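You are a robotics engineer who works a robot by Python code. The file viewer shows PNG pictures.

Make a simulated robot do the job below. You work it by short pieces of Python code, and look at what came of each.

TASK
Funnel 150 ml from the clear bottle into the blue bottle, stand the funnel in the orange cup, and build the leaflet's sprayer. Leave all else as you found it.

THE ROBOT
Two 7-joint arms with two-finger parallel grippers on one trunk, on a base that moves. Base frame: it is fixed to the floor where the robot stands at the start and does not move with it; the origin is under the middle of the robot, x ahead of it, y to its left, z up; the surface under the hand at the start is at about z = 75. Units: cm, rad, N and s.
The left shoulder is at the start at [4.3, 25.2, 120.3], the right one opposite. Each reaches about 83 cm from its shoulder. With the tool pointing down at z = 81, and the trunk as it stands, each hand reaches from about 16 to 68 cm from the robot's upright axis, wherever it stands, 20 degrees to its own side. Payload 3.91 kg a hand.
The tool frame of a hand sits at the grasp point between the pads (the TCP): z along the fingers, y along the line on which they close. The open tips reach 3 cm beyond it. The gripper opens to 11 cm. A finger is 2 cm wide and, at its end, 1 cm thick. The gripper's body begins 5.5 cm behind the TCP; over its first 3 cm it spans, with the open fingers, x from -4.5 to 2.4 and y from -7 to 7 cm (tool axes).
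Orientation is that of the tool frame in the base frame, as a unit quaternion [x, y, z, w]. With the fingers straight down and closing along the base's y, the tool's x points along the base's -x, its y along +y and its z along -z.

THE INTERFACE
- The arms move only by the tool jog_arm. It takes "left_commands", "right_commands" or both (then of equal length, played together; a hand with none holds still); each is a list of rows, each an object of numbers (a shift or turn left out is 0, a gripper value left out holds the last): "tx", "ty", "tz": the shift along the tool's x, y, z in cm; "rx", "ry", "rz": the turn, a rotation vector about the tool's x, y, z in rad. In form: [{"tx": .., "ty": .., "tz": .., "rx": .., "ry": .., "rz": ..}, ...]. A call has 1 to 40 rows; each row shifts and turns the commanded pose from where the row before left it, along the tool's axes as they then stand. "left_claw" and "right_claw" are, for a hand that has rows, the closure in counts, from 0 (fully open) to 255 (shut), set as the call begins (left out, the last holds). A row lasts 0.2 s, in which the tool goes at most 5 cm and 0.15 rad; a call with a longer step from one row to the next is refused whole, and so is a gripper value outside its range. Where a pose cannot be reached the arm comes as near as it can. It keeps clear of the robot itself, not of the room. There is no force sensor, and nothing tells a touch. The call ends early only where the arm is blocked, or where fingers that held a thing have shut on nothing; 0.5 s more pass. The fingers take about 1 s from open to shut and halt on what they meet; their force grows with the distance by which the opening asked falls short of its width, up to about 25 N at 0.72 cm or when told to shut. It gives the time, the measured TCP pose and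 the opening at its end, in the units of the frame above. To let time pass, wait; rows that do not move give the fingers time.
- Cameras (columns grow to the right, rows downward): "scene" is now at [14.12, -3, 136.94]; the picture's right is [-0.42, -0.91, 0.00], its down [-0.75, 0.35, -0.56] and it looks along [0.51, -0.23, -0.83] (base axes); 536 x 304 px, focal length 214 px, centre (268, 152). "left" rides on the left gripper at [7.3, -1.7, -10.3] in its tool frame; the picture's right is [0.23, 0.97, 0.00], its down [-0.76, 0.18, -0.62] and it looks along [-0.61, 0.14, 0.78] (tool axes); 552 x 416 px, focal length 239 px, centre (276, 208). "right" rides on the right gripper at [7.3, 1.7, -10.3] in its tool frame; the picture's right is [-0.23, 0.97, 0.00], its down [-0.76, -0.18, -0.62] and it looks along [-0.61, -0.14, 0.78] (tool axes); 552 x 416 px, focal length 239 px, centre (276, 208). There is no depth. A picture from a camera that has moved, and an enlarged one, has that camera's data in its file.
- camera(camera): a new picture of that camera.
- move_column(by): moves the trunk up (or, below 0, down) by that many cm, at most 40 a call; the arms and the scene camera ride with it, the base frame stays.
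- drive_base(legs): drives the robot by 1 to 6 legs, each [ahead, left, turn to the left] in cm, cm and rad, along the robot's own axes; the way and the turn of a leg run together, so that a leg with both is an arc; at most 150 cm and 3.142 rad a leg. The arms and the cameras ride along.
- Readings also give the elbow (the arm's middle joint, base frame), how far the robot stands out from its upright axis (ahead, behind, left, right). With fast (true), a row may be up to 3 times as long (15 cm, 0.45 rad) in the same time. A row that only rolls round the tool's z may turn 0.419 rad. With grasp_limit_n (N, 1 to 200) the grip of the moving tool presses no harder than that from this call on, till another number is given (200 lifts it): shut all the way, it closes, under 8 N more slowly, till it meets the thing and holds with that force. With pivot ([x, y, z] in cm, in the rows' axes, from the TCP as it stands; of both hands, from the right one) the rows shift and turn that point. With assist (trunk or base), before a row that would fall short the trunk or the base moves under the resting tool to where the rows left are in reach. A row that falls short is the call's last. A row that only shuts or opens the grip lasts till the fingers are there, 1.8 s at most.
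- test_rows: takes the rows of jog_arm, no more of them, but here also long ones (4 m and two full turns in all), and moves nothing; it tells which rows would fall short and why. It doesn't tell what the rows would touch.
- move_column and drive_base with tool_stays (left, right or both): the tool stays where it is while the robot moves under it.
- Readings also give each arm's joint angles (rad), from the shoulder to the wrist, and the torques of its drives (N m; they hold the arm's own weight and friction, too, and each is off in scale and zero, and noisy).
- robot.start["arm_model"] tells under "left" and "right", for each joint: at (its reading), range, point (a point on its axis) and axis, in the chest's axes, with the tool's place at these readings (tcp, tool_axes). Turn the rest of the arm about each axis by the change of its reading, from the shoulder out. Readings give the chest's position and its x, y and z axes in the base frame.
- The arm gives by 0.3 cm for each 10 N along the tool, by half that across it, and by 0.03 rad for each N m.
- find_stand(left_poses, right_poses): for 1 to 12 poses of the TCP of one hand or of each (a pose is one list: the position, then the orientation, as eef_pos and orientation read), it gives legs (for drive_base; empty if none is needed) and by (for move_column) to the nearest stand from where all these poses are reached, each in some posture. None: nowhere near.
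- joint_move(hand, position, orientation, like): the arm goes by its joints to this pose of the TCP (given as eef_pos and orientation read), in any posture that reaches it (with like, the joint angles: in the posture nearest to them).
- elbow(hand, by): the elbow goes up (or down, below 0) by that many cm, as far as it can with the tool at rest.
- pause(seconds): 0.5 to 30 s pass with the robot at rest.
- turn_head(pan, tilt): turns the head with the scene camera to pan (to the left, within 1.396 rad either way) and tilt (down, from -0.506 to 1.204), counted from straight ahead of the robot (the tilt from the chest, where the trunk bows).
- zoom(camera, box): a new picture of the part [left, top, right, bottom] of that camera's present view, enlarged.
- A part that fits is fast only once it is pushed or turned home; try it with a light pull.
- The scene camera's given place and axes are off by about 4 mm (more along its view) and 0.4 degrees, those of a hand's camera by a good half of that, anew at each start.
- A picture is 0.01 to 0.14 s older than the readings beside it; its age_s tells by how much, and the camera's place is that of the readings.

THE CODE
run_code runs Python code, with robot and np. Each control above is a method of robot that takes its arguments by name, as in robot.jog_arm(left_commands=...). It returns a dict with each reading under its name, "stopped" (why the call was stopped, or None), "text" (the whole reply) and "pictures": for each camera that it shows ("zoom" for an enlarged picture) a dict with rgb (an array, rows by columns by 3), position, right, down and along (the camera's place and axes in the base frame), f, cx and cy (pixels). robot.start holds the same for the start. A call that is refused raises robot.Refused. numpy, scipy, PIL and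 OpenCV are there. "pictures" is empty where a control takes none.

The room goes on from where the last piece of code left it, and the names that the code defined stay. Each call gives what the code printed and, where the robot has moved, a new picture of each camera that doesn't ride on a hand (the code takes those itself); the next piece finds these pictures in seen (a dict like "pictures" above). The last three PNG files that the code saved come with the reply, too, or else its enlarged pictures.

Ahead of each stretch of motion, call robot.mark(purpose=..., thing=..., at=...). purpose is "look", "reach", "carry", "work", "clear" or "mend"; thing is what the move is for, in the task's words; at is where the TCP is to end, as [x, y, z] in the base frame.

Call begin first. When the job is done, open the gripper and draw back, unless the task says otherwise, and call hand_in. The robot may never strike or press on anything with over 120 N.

Request:
begin()

```text
The code runs in /workdir/runs/start0.
time_s: 0.0
left_eef_pos: [58.02, 6.14, 116.85]
left_orientation: [-0.001, 1.0, 0.0, 0.0]
left_grip_width: 11.01
left_joint angles: [2.328, 0.127, -1.871, 0.997, -1.089, 1.607, -2.328]
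left_joint torques: [21.85, 3.44, 4.36, -2.62, 0.08, -0.12, -0.21]
left_elbow: [35.42, 26.72, 133.45]
right_eef_pos: [30.88, -30.08, 115.58]
right_orientation: [0.0, 1.0, 0.0, 0.0]
right_grip_width: 11.01
right_joint angles: [0.22, 2.213, 0.408, 2.337, 2.21, -1.307, 0.852]
right_joint torques: [7.46, 8.0, 5.43, -3.89, 0.04, 0.02, 0.03]
right_elbow: [9.35, -51.21, 140.9]
trunk travel left (down, up): [-46.0, 5.5]
robot x, y, heading: [0.0, 0.05, -0.0]
stands out: [63.2, 28.0, 34.4, 59.1]
chest position: [2.39, -0.05, 121.02]
chest axes: [[0.9453, 0.0, -0.3263], [0.0, 1.0, 0.0], [0.3263, 0.0, 0.9453]]
head pan, tilt: [-0.431, 0.977]
at 0 s; pictures: scene
```

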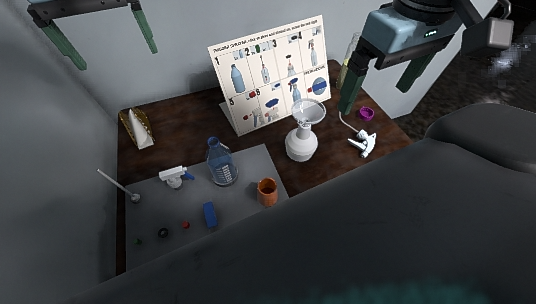

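```python
from PIL import Image
def save(p,name):
    Image.fromarray(np.asarray(p['rgb']).astype(np.uint8)).save(name)
r=robot.zoom(camera='scene',box=[200,5,345,140])
print(r['text']); print(r['pictures']['zoom']['rgb'].shape)
save(r['pictures']['zoom'],'a.png')
r=robot.camera(camera='left'); save(r['pictures']['left'],'b.png'); print(r['text'])
r=robot.camera(camera='right'); save(r['pictures']['right'],'c.png')
print(robot.start['arm_model'])
```

```text
2.25 times; it has an f, cx and cy of its own
(304, 536, 3)
taken
{'left': {'at': [2.32775, 0.12723, -1.87169, 0.99606, -1.08943, 1.60815, -2.32775], 'range': [[-1.15192, 2.96706], [-0.40143, 2.56563], [-2.56563, 2.56563], [0.03491, 2.51327], [-2.86234, 2.86234], [-2.00713, 2.00713], [-3.00197, 3.00197]], 'point': [[2.0, 18.2, 0.0], [2.0, 25.2, 0.0], [9.2, 26.47, 6.8], [26.87, 26.58, 22.27], [34.47, 21.31, 26.75], [47.77, 6.14, 32.17], [49.57, 6.14, 26.97]], 'axis': [[0.0, -1.0, 0.0], [-0.6867, 0.0, 0.7269], [-0.721, -0.1269, -0.6812], [0.6285, 0.294, -0.7201], [-0.6367, 0.7262, -0.2593], [0.687, 0.6869, 0.237], [-0.3262, 0.0, 0.9453]], 'slides': [False, False, False, False, False, False, False], 'tcp': [53.97, 6.13, 14.21], 'tool_axes': [[-0.9453, -0.0003, -0.3262], [-0.0002, 1.0, -0.0001], [0.3262, 0.0, -0.9453]]}, 'right': {'at': [0.21921, 2.21255, 0.40823, 2.33682, 2.20924, -1.30812, 0.85155], 'range': [[-1.15192, 2.96706], [-0.40143, 2.56563], [-2.56563, 2.56563], [0.03491, 2.51327], [-2.86234, 2.86234], [-2.00713, 2.00713], [-3.00197, 3.00197]], 'point': [[2.0, -18.2, 0.0], [2.0, -25.2, 0.0], [0.7, -33.2, 5.83], [0.15, -51.15, 20.97], [8.33, -45.24, 22.93], [22.66, -30.06, 22.15], [24.46, -30.06, 16.95]], 'axis': [[0.0, -1.0, 0.0], [-0.9761, 0.0, -0.2175], [-0.1302, -0.801, 0.5843], [-0.5474, 0.5494, 0.6313],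 [0.686, 0.7266, -0.0375], [0.7111, -0.6587, 0.2459], [0.3269, 0.0, -0.9451]], 'slides': [False, False, False, False, False, False, False], 'tcp': [28.87, -30.06, 4.19], 'tool_axes': [[-0.9451, -0.0003, -0.3269], [-0.0003, 1.0, -0.0001], [0.3269, 0.0, -0.9451]]}}
at 0 s; pictures: a.png, b.png, c.png
```

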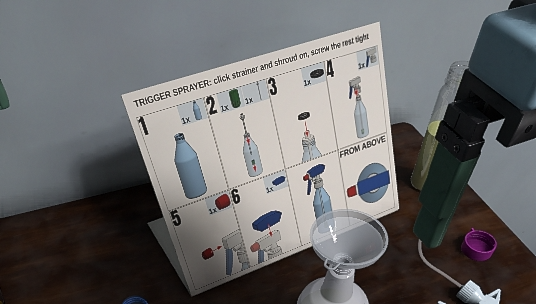

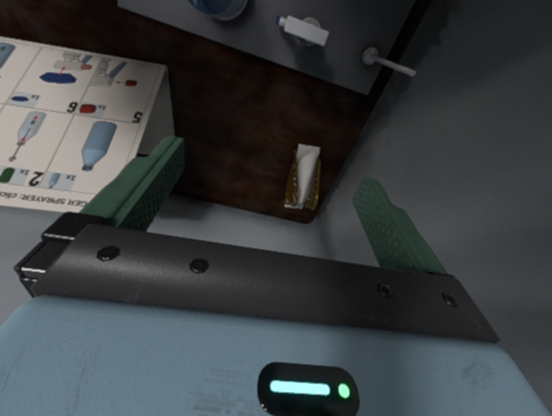

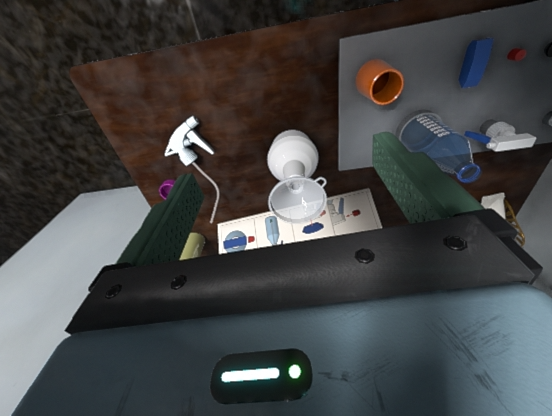

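```python
def Z(cam,box,name,scale=2):
    r=robot.zoom(camera=cam,box=box); p=r['pictures']['zoom']
    im=Image.fromarray(np.asarray(p['rgb']).astype(np.uint8))
    if scale!=1: im=im.resize((im.width*scale,im.height*scale),Image.LANCZOS)
    im.save(name); return p
Z('scene',[208,35,290,97],'a.png')
Z('scene',[255,15,335,82],'b.png')
Z('scene',[220,80,310,138],'c.png')
```

```text
at 0 s; pictures: a.png, b.png, c.png
```

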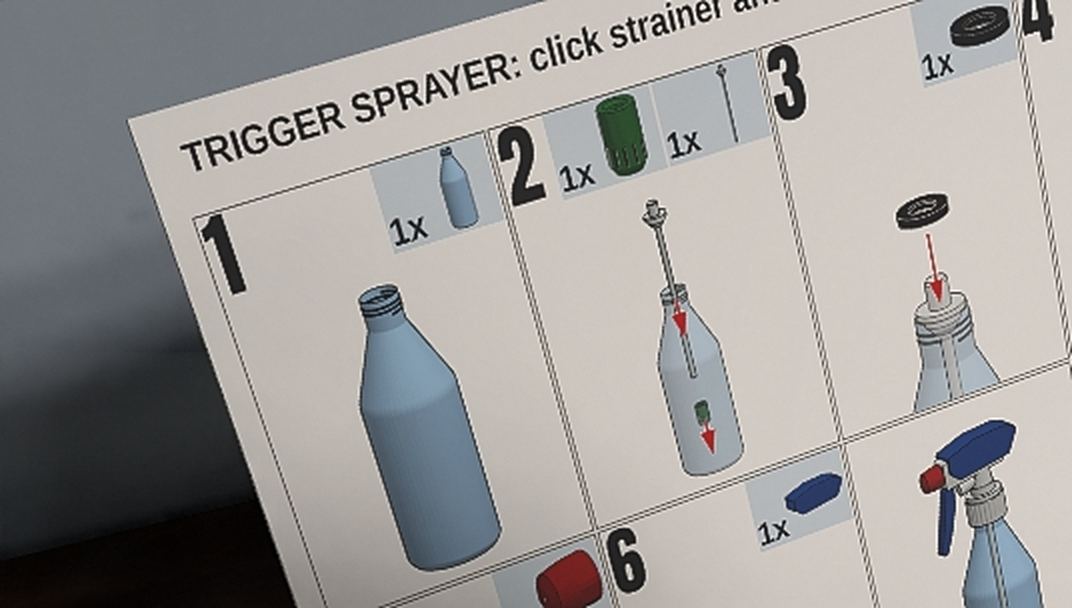

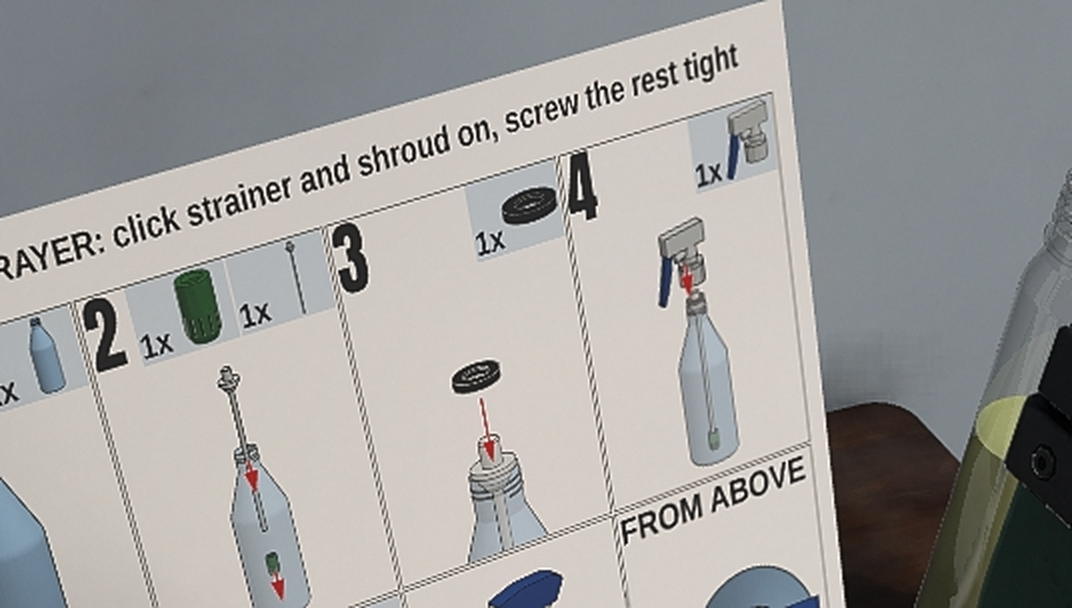

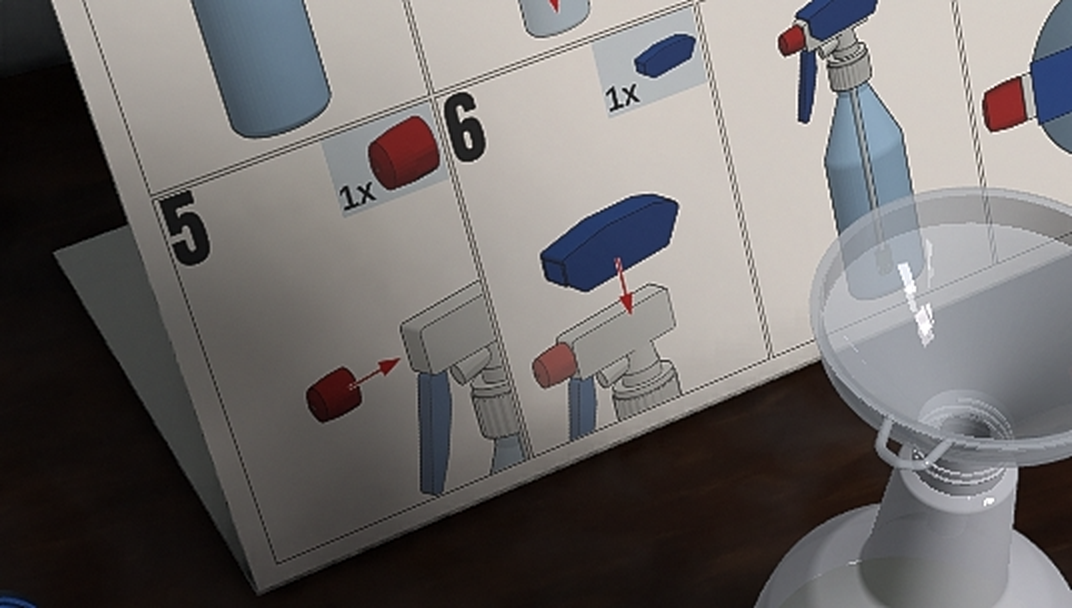

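```python
Z('scene',[90,150,210,220],'a.png')
Z('scene',[125,195,235,258],'b.png')
Z('scene',[180,125,300,215],'c.png')
```

```text
at 0 s; pictures: a.png, b.png, c.png
```

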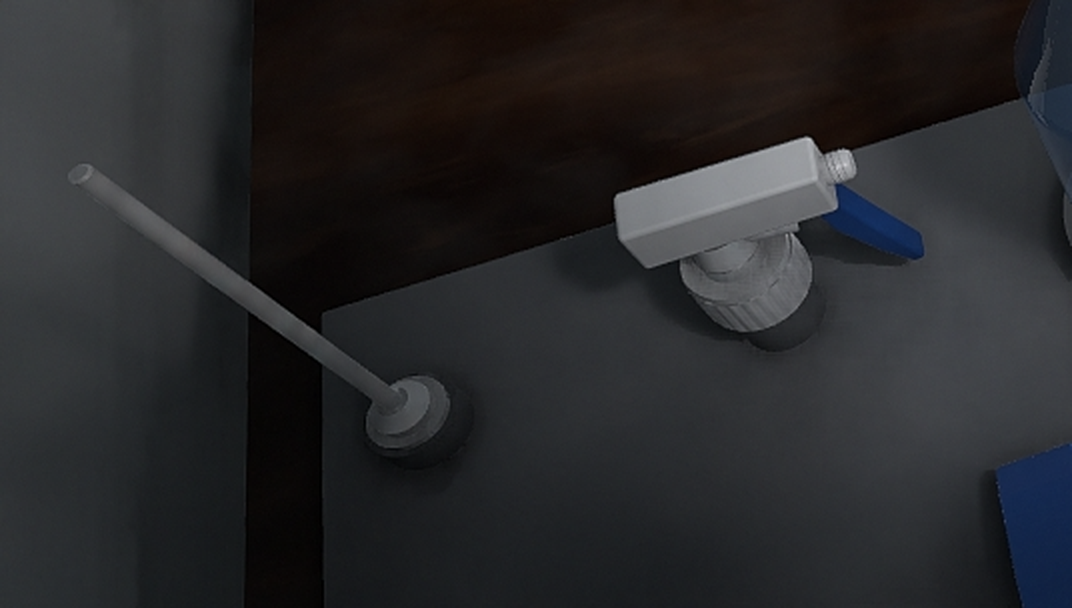

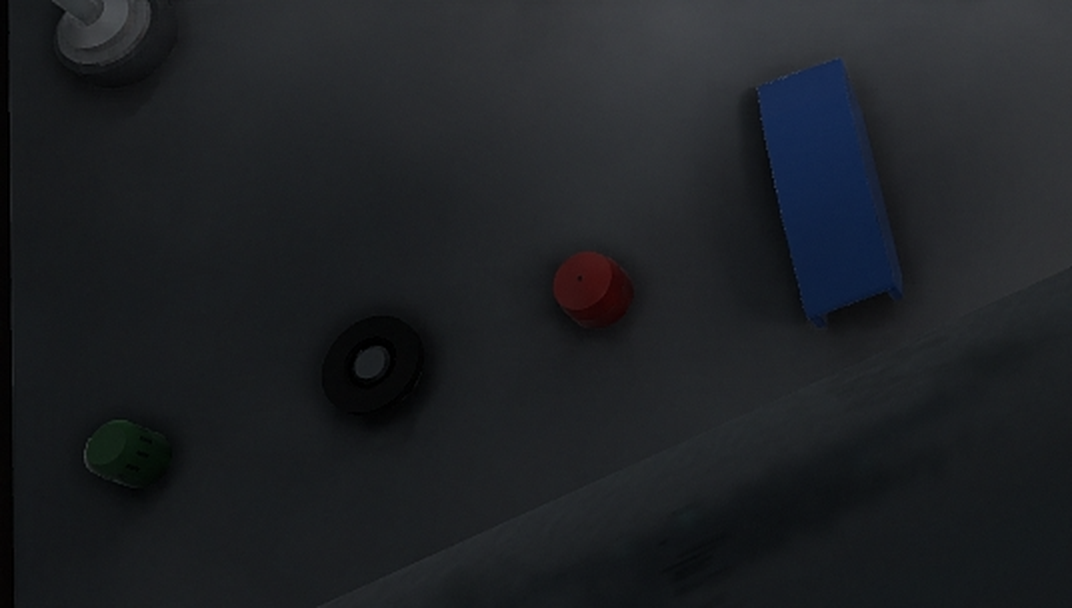

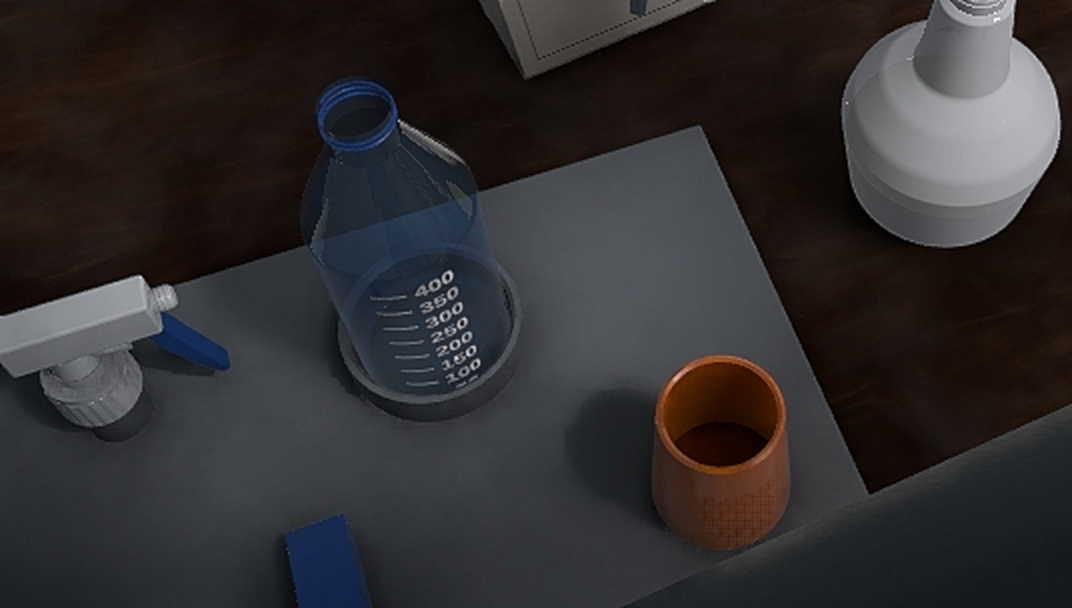

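```python
Z('scene',[265,90,385,170],'a.png')
Z('scene',[300,25,400,125],'b.png')
Z('scene',[275,60,345,115],'c.png')
```

```text
at 0 s; pictures: a.png, b.png, c.png
```

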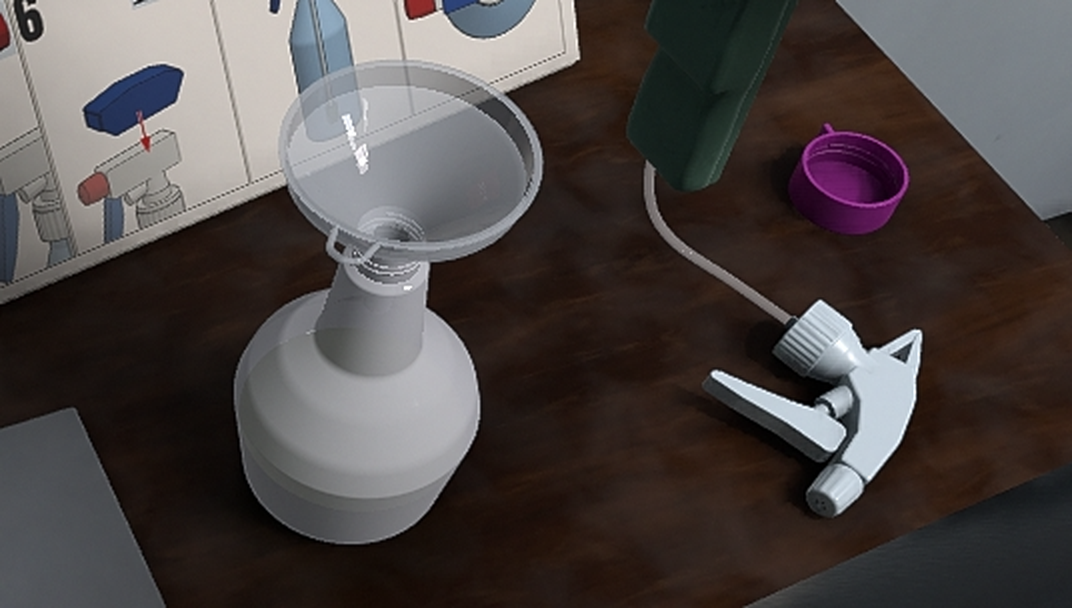

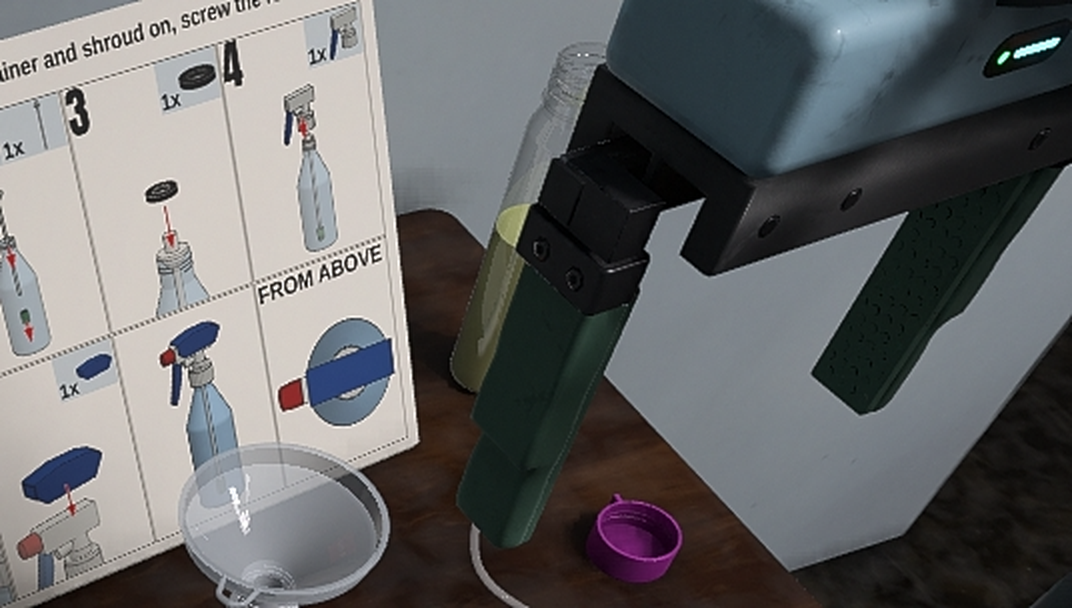

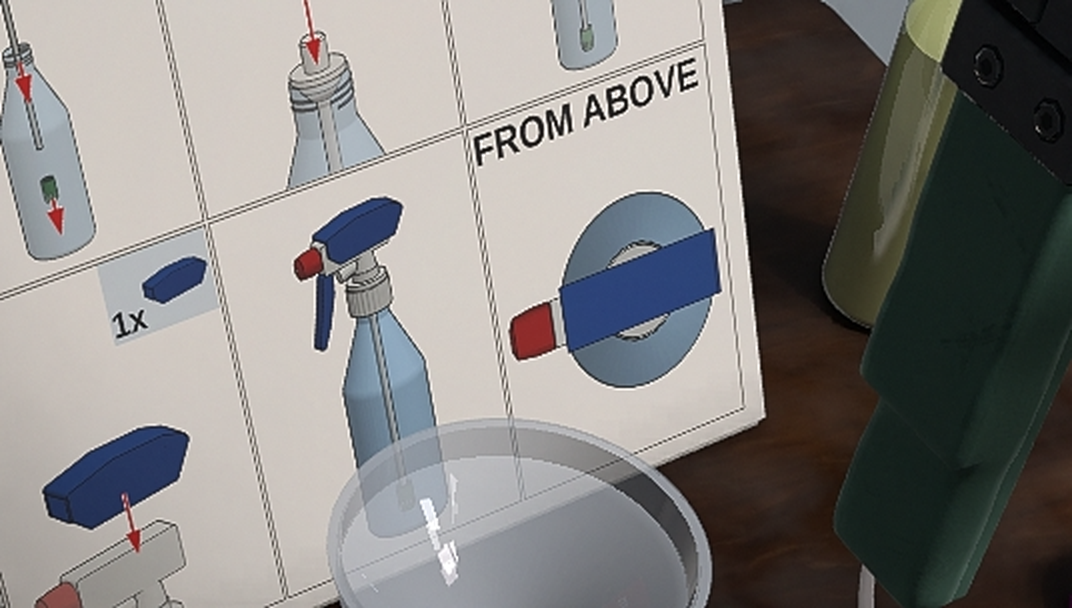

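```python
import cv2
from scipy.spatial.transform import Rotation as R
np.set_printoptions(precision=3,suppress=True,linewidth=150)
PICS={}
def Z(cam,box,name,scale=2,gamma=1.0,key=None):
    r=robot.zoom(camera=cam,box=[int(round(b)) for b in box]); p=dict(r['pictures']['zoom'])
    return keep(p,name,scale,gamma,key)
def keep(p,name,scale=2,gamma=1.0,key=None):
    p=dict(p)
    a=np.asarray(p['rgb']).astype(np.uint8)
    if scale!=1:
        a=cv2.resize(a,None,fx=scale,fy=scale,interpolation=cv2.INTER_CUBIC)
        p['f']*=scale; p['cx']*=scale; p['cy']*=scale
    if gamma!=1: a=(255*(a/255.)**gamma).astype(np.uint8)
    p['rgb']=a
    for k in ('position','right','down','along'): p[k]=np.array(p[k],float)
    if name: Image.fromarray(a).save(name)
    if key: PICS[key]=p
    return p
def C(cam,name,scale=2,gamma=1.0,key=None):
    return keep(robot.camera(camera=cam)['pictures'][cam],name,scale,gamma,key)
def ray(p,u,v):
    d=p['along']+p['right']*(u-p['cx'])/p['f']+p['down']*(v-p['cy'])/p['f']
    return p['position'],d/np.linalg.norm(d)
def onz(p,u,v,z):
    o,d=ray(p,u,v); return o+d*(z-o[2])/d[2]
def proj(p,X):
    X=np.asarray(X,float)-p['position']
    w=X@p['along']
    return np.stack([p['cx']+p['f']*(X@p['right'])/w,p['cy']+p['f']*(X@p['down'])/w],-1)
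def tri(*obs):
    A=np.zeros((3,3));b=np.zeros(3);L=[]
    for p,u,v in obs:
        o,d=ray(p,u,v);M=np.eye(3)-np.outer(d,d);A+=M;b+=M@o;L.append((M,o))
    X=np.linalg.solve(A,b)
    return X,[round(float(np.linalg.norm(M@(X-o))),2) for M,o in L]
p=Z('right',[380,0,552,130],'a.png',gamma=0.7,key='R1')
print({k:v for k,v in p.items() if k!='rgb'})
Z('right',[385,90,552,210],'b.png',gamma=0.7,key='R2')
Z('left',[260,0,430,100],'c.png',gamma=0.7,key='L1')
print({k:v for k,v in robot.start.items() if k not in('pictures','arm_model','text')})
```

```text
{'position': array([ 23.73, -28.36, 125.72]), 'right': array([ 0.227,  0.974, -0.001]), 'down': array([ 0.762, -0.177,  0.623]), 'along': array([ 0.607, -0.142, -0.782]), 'f': 1531.4, 'cx': -662.4, 'cy': 1331.2, 'age_s': 0.03}
{'stopped': None, 'time_s': 0.0, 'left_eef_pos': [58.02, 6.14, 116.85], 'left_orientation': [-0.001, 1.0, 0.0, 0.0], 'left_grip_width': 11.01, 'left_joint angles': [2.328, 0.127, -1.871, 0.997, -1.089, 1.607, -2.328], 'left_joint torques': [21.85, 3.44, 4.36, -2.62, 0.08, -0.12, -0.21], 'left_elbow': [35.42, 26.72, 133.45], 'right_eef_pos': [30.88, -30.08, 115.58], 'right_orientation': [0.0, 1.0, 0.0, 0.0], 'right_grip_width': 11.01, 'right_joint angles': [0.22, 2.213, 0.408, 2.337, 2.21, -1.307, 0.852], 'right_joint torques': [7.46, 8.0, 5.43, -3.89, 0.04, 0.02, 0.03], 'right_elbow': [9.35, -51.21, 140.9], 'trunk travel left (down, up)': [-46.0, 5.5], 'robot x, y, heading': [0.0, 0.05, -0.0], 'stands out': [63.2, 28.0, 34.4, 59.1], 'chest position': [2.39, -0.05, 121.02], 'chest axes': [[0.9453, 0.0, -0.3263], [0.0, 1.0, 0.0], [0.3263, 0.0, 0.9453]], 'head pan, tilt': [-0.431, 0.977]}
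at 0 s; pictures: a.png, b.png, c.png
```

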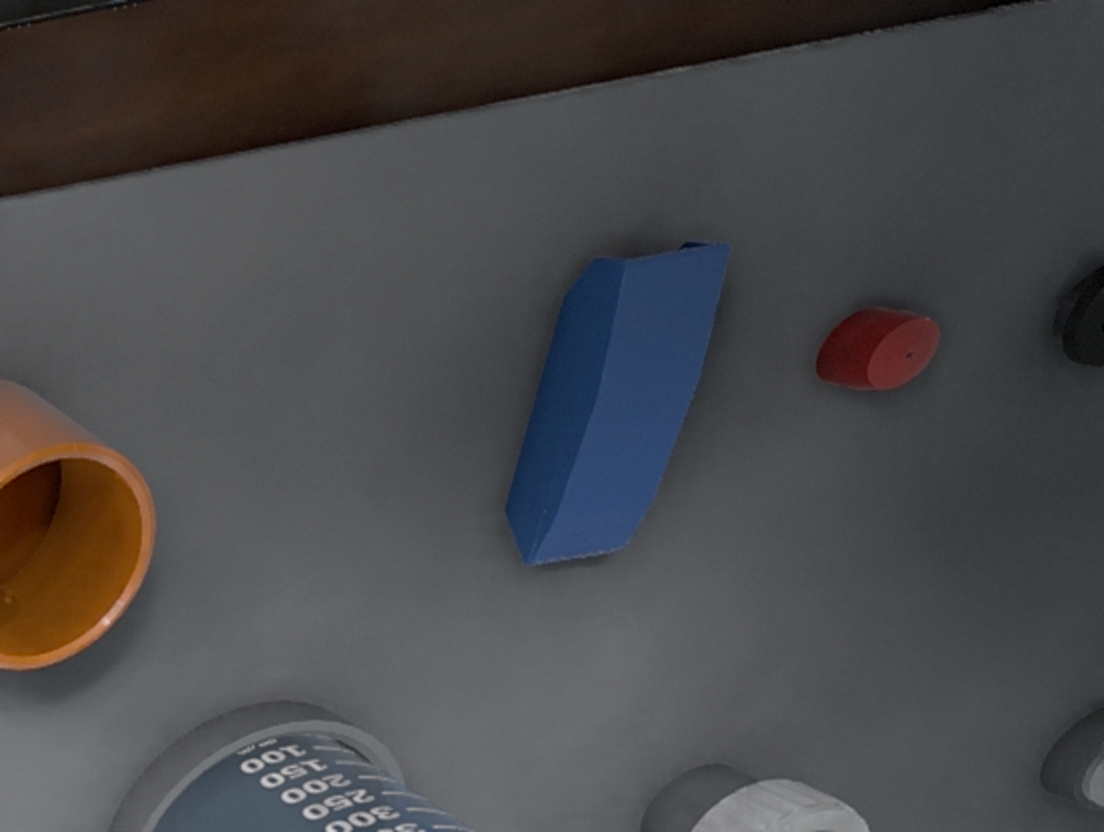

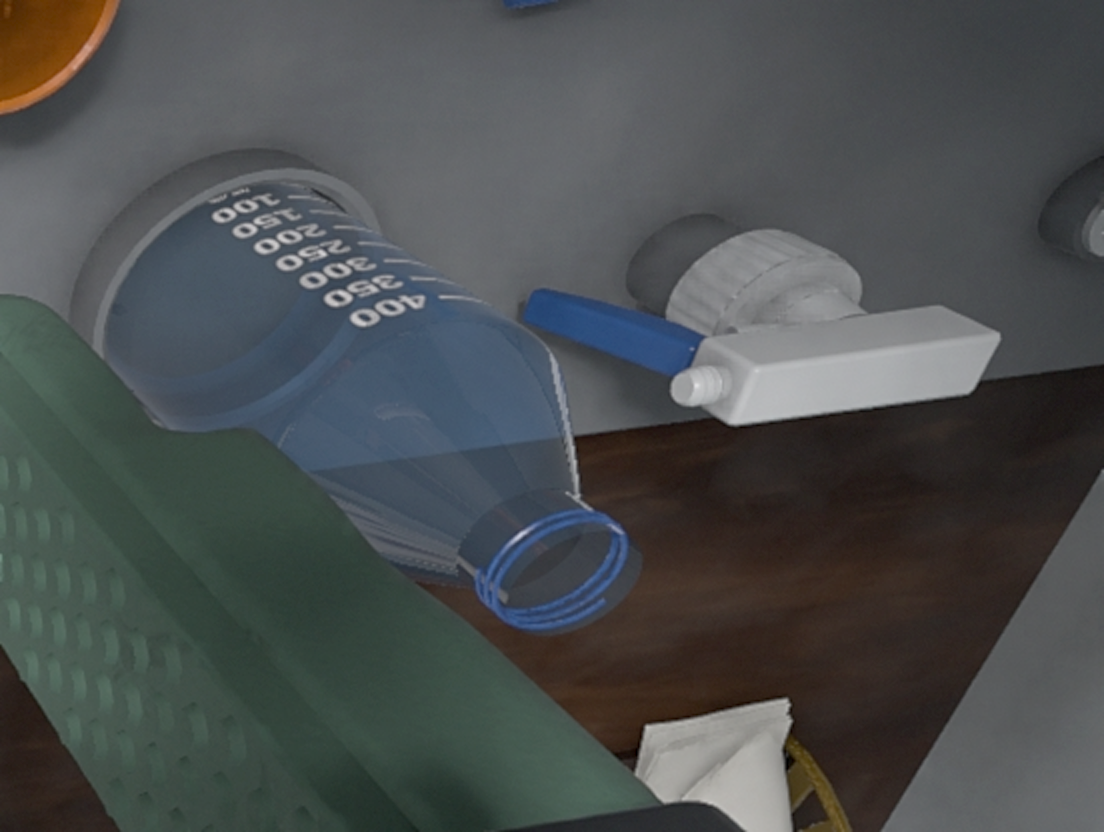

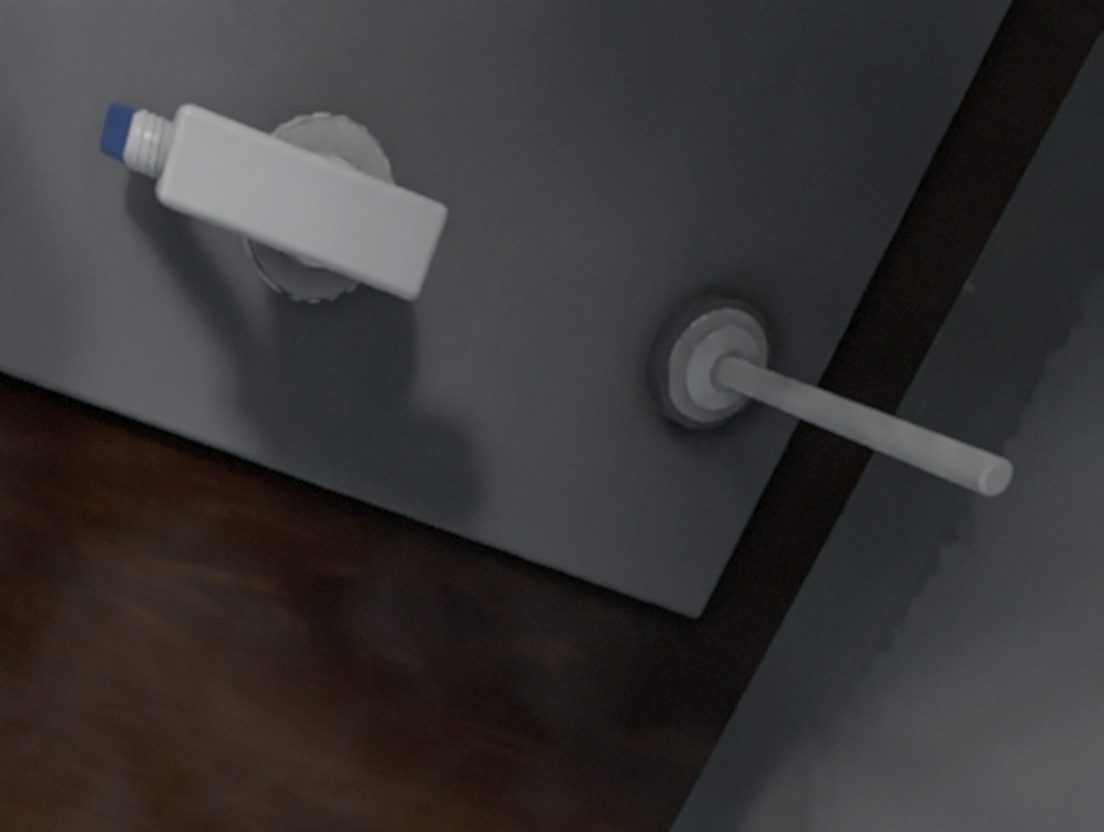

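```python
Z('scene',[90,150,210,220],'a.png',gamma=0.6,key='S1')
Z('scene',[125,195,235,258],'b.png',gamma=0.5,key='S2')
Z('scene',[180,125,300,215],'c.png',gamma=0.7,key='S3')
Z('scene',[265,90,385,170],None,key='S4')
Z('scene',[300,25,400,125],None,key='S5')
C('scene',None,key='S0');C('left',None,key='L0');C('right',None,key='R0');
```

```text
at 0 s; pictures: a.png, b.png, c.png
```

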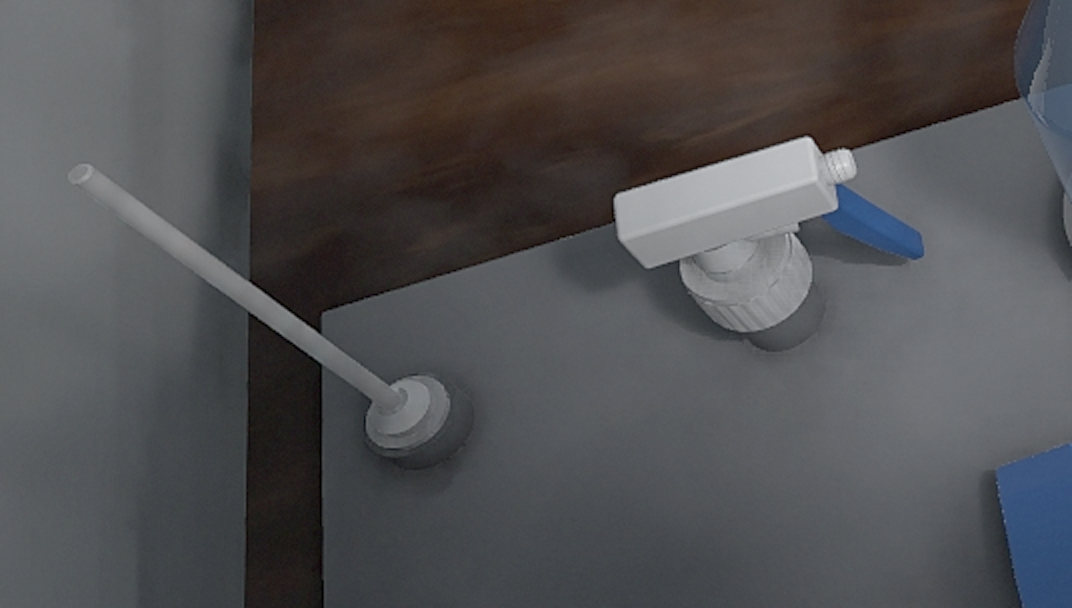

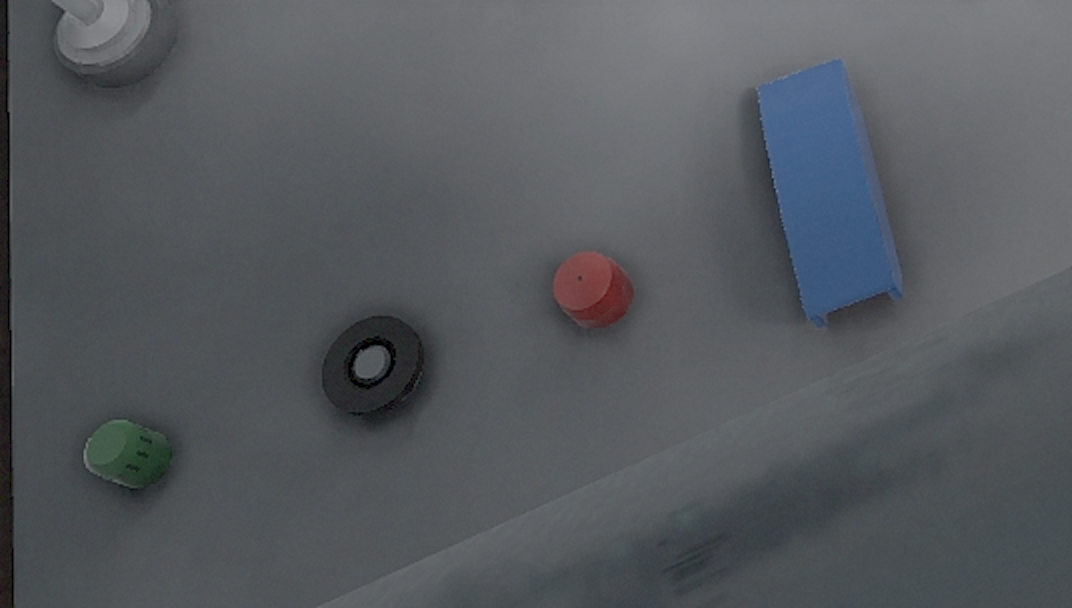

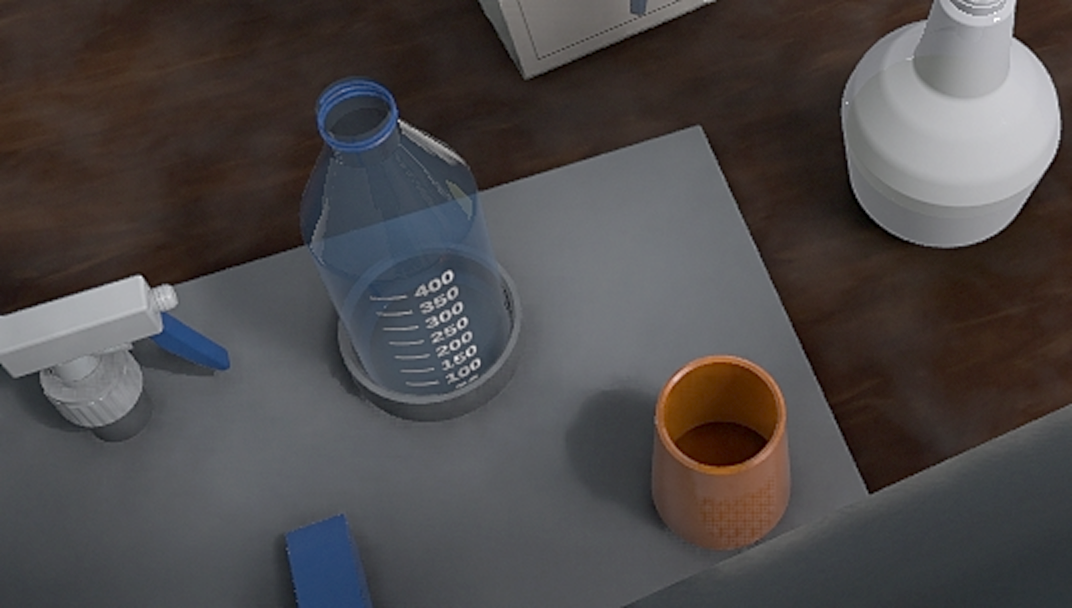

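```python
Z('right',[235,120,365,230],'a.png',gamma=0.9,key='R3')
Z('right',[320,20,440,130],'b.png',gamma=0.8,key='R4')
Z('right',[130,160,260,280],'c.png',gamma=0.8,key='R5')
```

```text
at 0 s; pictures: a.png, b.png, c.png
```

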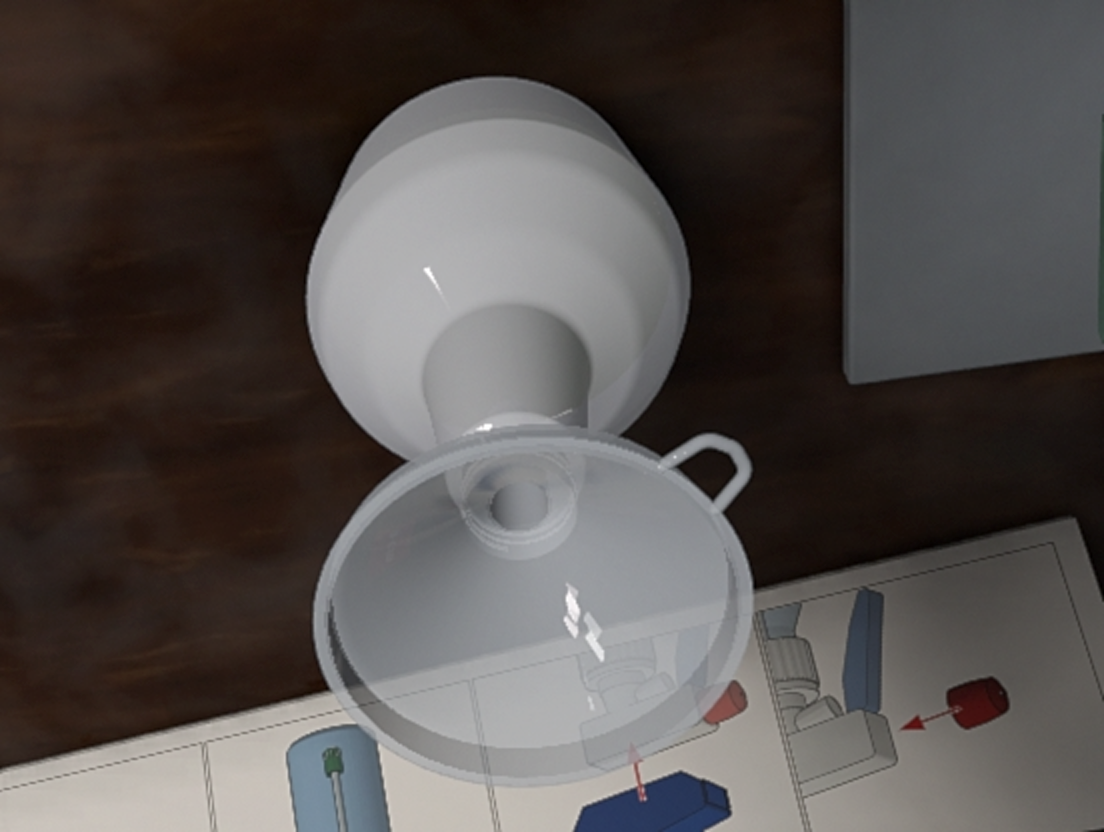

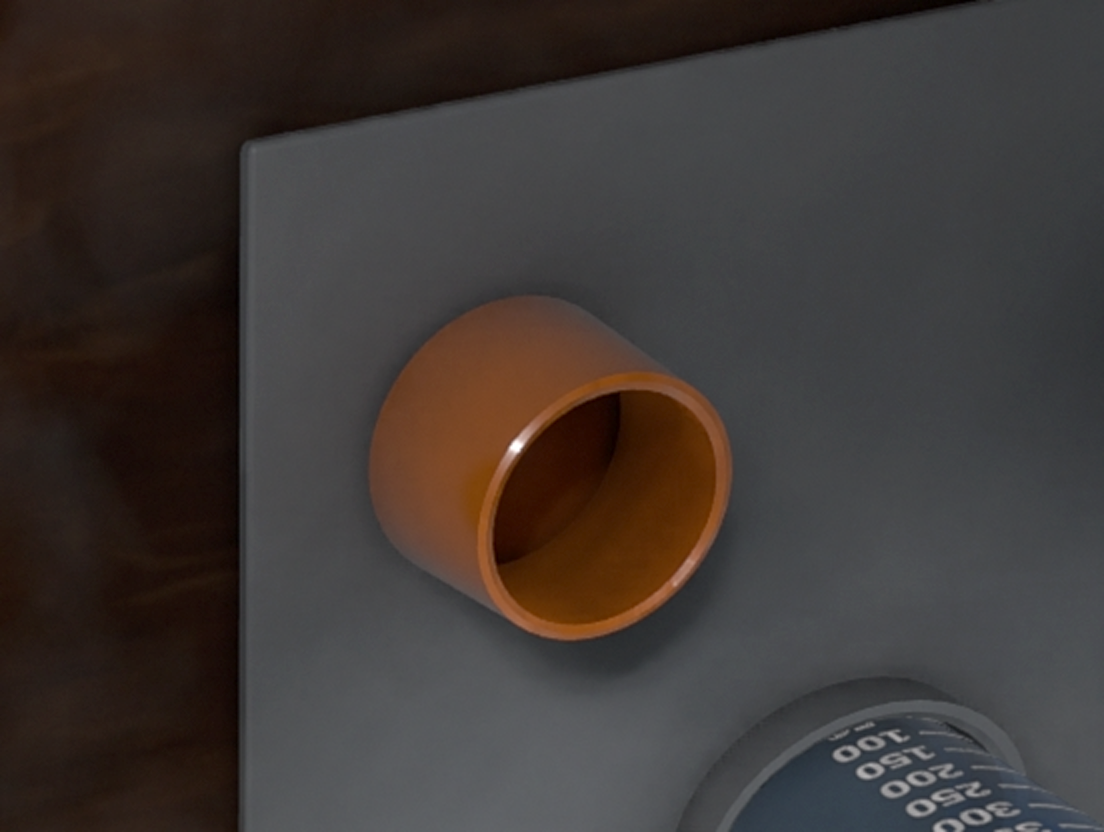

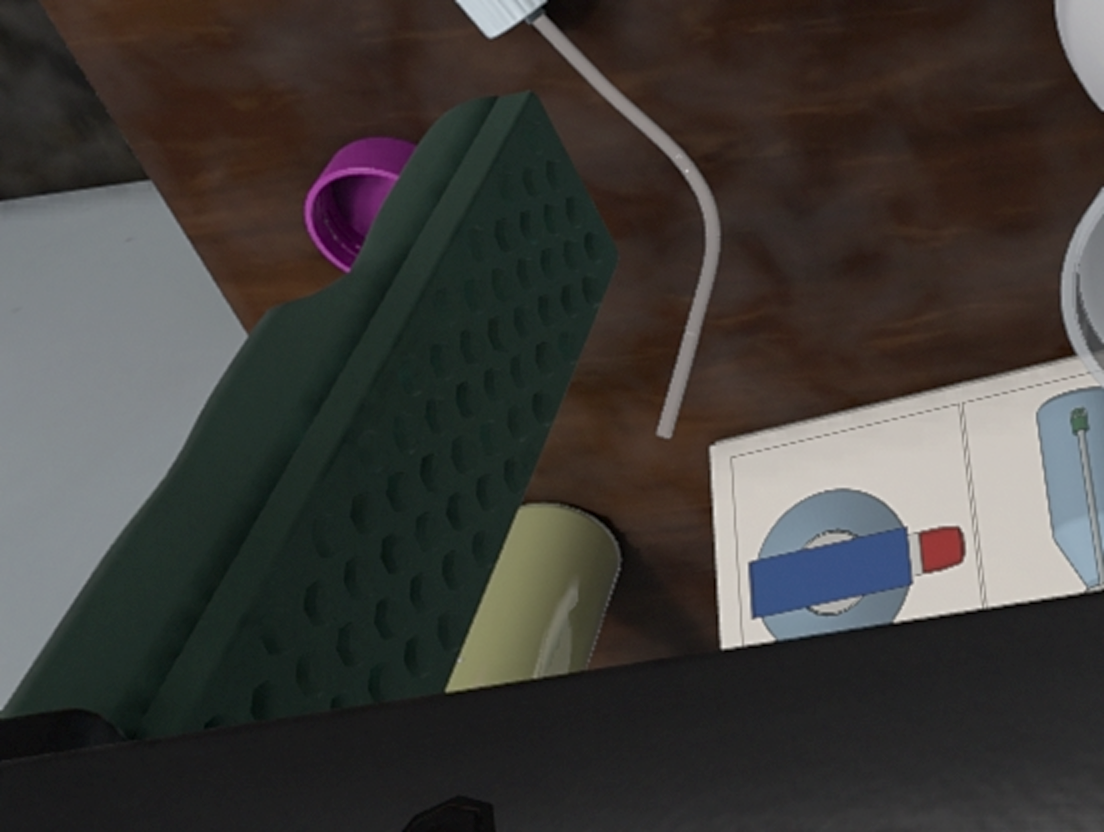

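```python
P=PICS
def T(n,*o):
    X,e=tri(*[(P[k],u,v) for k,u,v in o]); print(n,X,e); return X
T('tube top',('S1',81,175),('L1',994,476))
T('tube base',('S1',393,403),('L1',730,372))
T('mat far left',('S1',323,313),('L1',700,616))
T('mat far right',('S3',699,126),('R3',851,383))
T('nozzle hole',('S2',579,278),('R1',910,354))
T('shroud far right',('S2',841,59),('R1',529,564))
T('shroud far left',('S2',757,87),('R1',628,545))
T('shroud near right',('S2',891,288),('R1',625,260))
T('shroud near left',('S2',807,318),('R1',730,245))
T('head front far',('S1',808,138),('R2',733,423),('L1',157,198))
T('head back far',('S1',615,195),('R2',972,393),('L1',415,299))
T('head back near',('S1',621,238),('R2',1000,335),('L1',447,208))
T('head front near',('S1',818,180),('R2',752,364),('L1',187,104))
T('cup rim',('S3',721,414),('R4',605,507))
T('bottle mouth',('S3',356,109),('R2',566,578))
T('funnel rim',('S4',410,154),('R3',533,612))
T('leaflet bl',('S3',526,78),('R3',1076,518))
T('leaflet br',('S4',580,58),('R5',711,444))
for n,k,u,v,z in [('strainer','S2',112,448,77.8),('gasket','S2',371,362,76.3),('mat near right','R4',245,143,75.6),('clear near','R5',548,503,75),('clear left','R5',621,560,75),('clear left S','S5',450,365,75),('cap','S4',853,166,77),('table far right','S5',448,208,75),('table near right','R0',140,134,75),('table near','R1',0,30,75),('table far left','L0',628,446,75),('table left','S1',247,600,75)]:
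    print(n,onz(P[k],u,v,z))
Z('left',[160,0,290,60],'a.png',gamma=0.7,key='L2');
```

```text
tube top [51.911 22.159 94.247] [0.18, 0.18]
tube base [51.971 22.155 78.667] [0.14, 0.14]
mat far left [58.016 25.045 76.447] [0.14, 0.14]
mat far right [ 54.618 -20.247  76.52 ] [0.22, 0.22]
nozzle hole [38.055 10.706 78.308] [0.14, 0.14]
shroud far right [41.262  2.255 78.211] [0.12, 0.12]
shroud far left [41.321  4.714 78.429] [0.16, 0.16]
shroud near right [34.153  2.864 78.284] [0.15, 0.15]
shroud near left [34.322  5.202 78.48 ] [0.1, 0.1]
head front far [51.561  6.261 85.181] [0.2, 0.22, 0.25]
head back far [52.028 12.29  85.177] [0.15, 0.19, 0.19]
head back near [50.35  12.358 85.188] [0.17, 0.18, 0.15]
head front near [49.924  6.39  85.013] [0.2, 0.23, 0.14]
cup rim [ 36.304 -13.122  83.986] [0.16, 0.16]
bottle mouth [48.559 -3.996 94.43 ] [0.17, 0.17]
funnel rim [ 46.973 -30.215  95.396] [0.29, 0.29]
leaflet bl [ 61.718 -13.275  76.035] [0.21, 0.21]
leaflet br [ 63.72  -54.021  77.218] [0.4, 0.4]
strainer [39.177 23.304 77.8  ]
gasket [39.158 17.074 76.3  ]
mat near right [ 28.978 -18.473  75.6  ]
clear near [ 66.627 -63.115  75.   ]
clear left [ 70.575 -61.504  75.   ]
clear left S [ 71.999 -62.773  75.   ]
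cap [ 51.869 -62.494  77.   ]
table far right [ 88.362 -73.945  75.   ]
table near right [ 22.062 -67.043  75.   ]
table near [ 25.936 -11.749  75.   ]
table far left [93.878 26.177 75.   ]
table left [49.088 28.992 75.   ]
at 0 s; pictures: a.png
```

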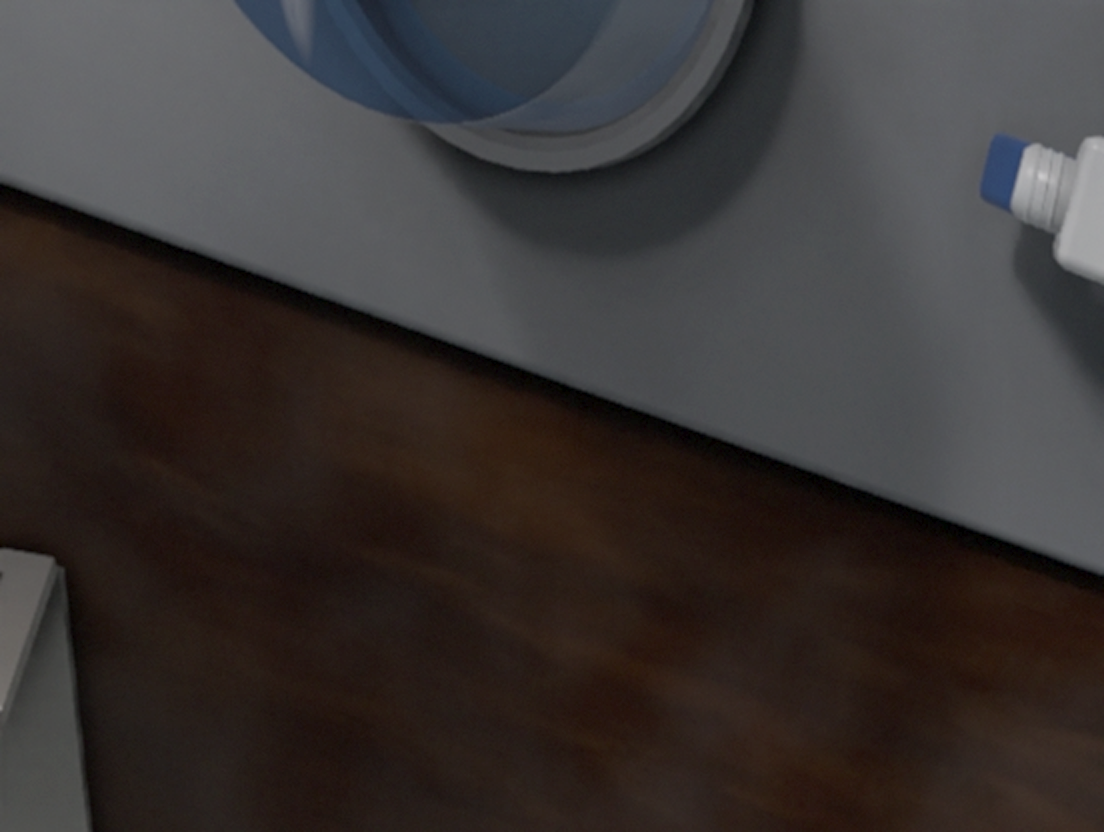

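```python
def enh(p,name,lo=20,hi=140):
    a=np.clip((p['rgb'].astype(float)-lo)/(hi-lo),0,1)*255
    Image.fromarray(a.astype(np.uint8)).save(name)
enh(P['S0'],'a.png');enh(P['L0'],'b.png');enh(P['R0'],'c.png',0,160)
```

```text
at 0 s; pictures: a.png, b.png, c.png
```

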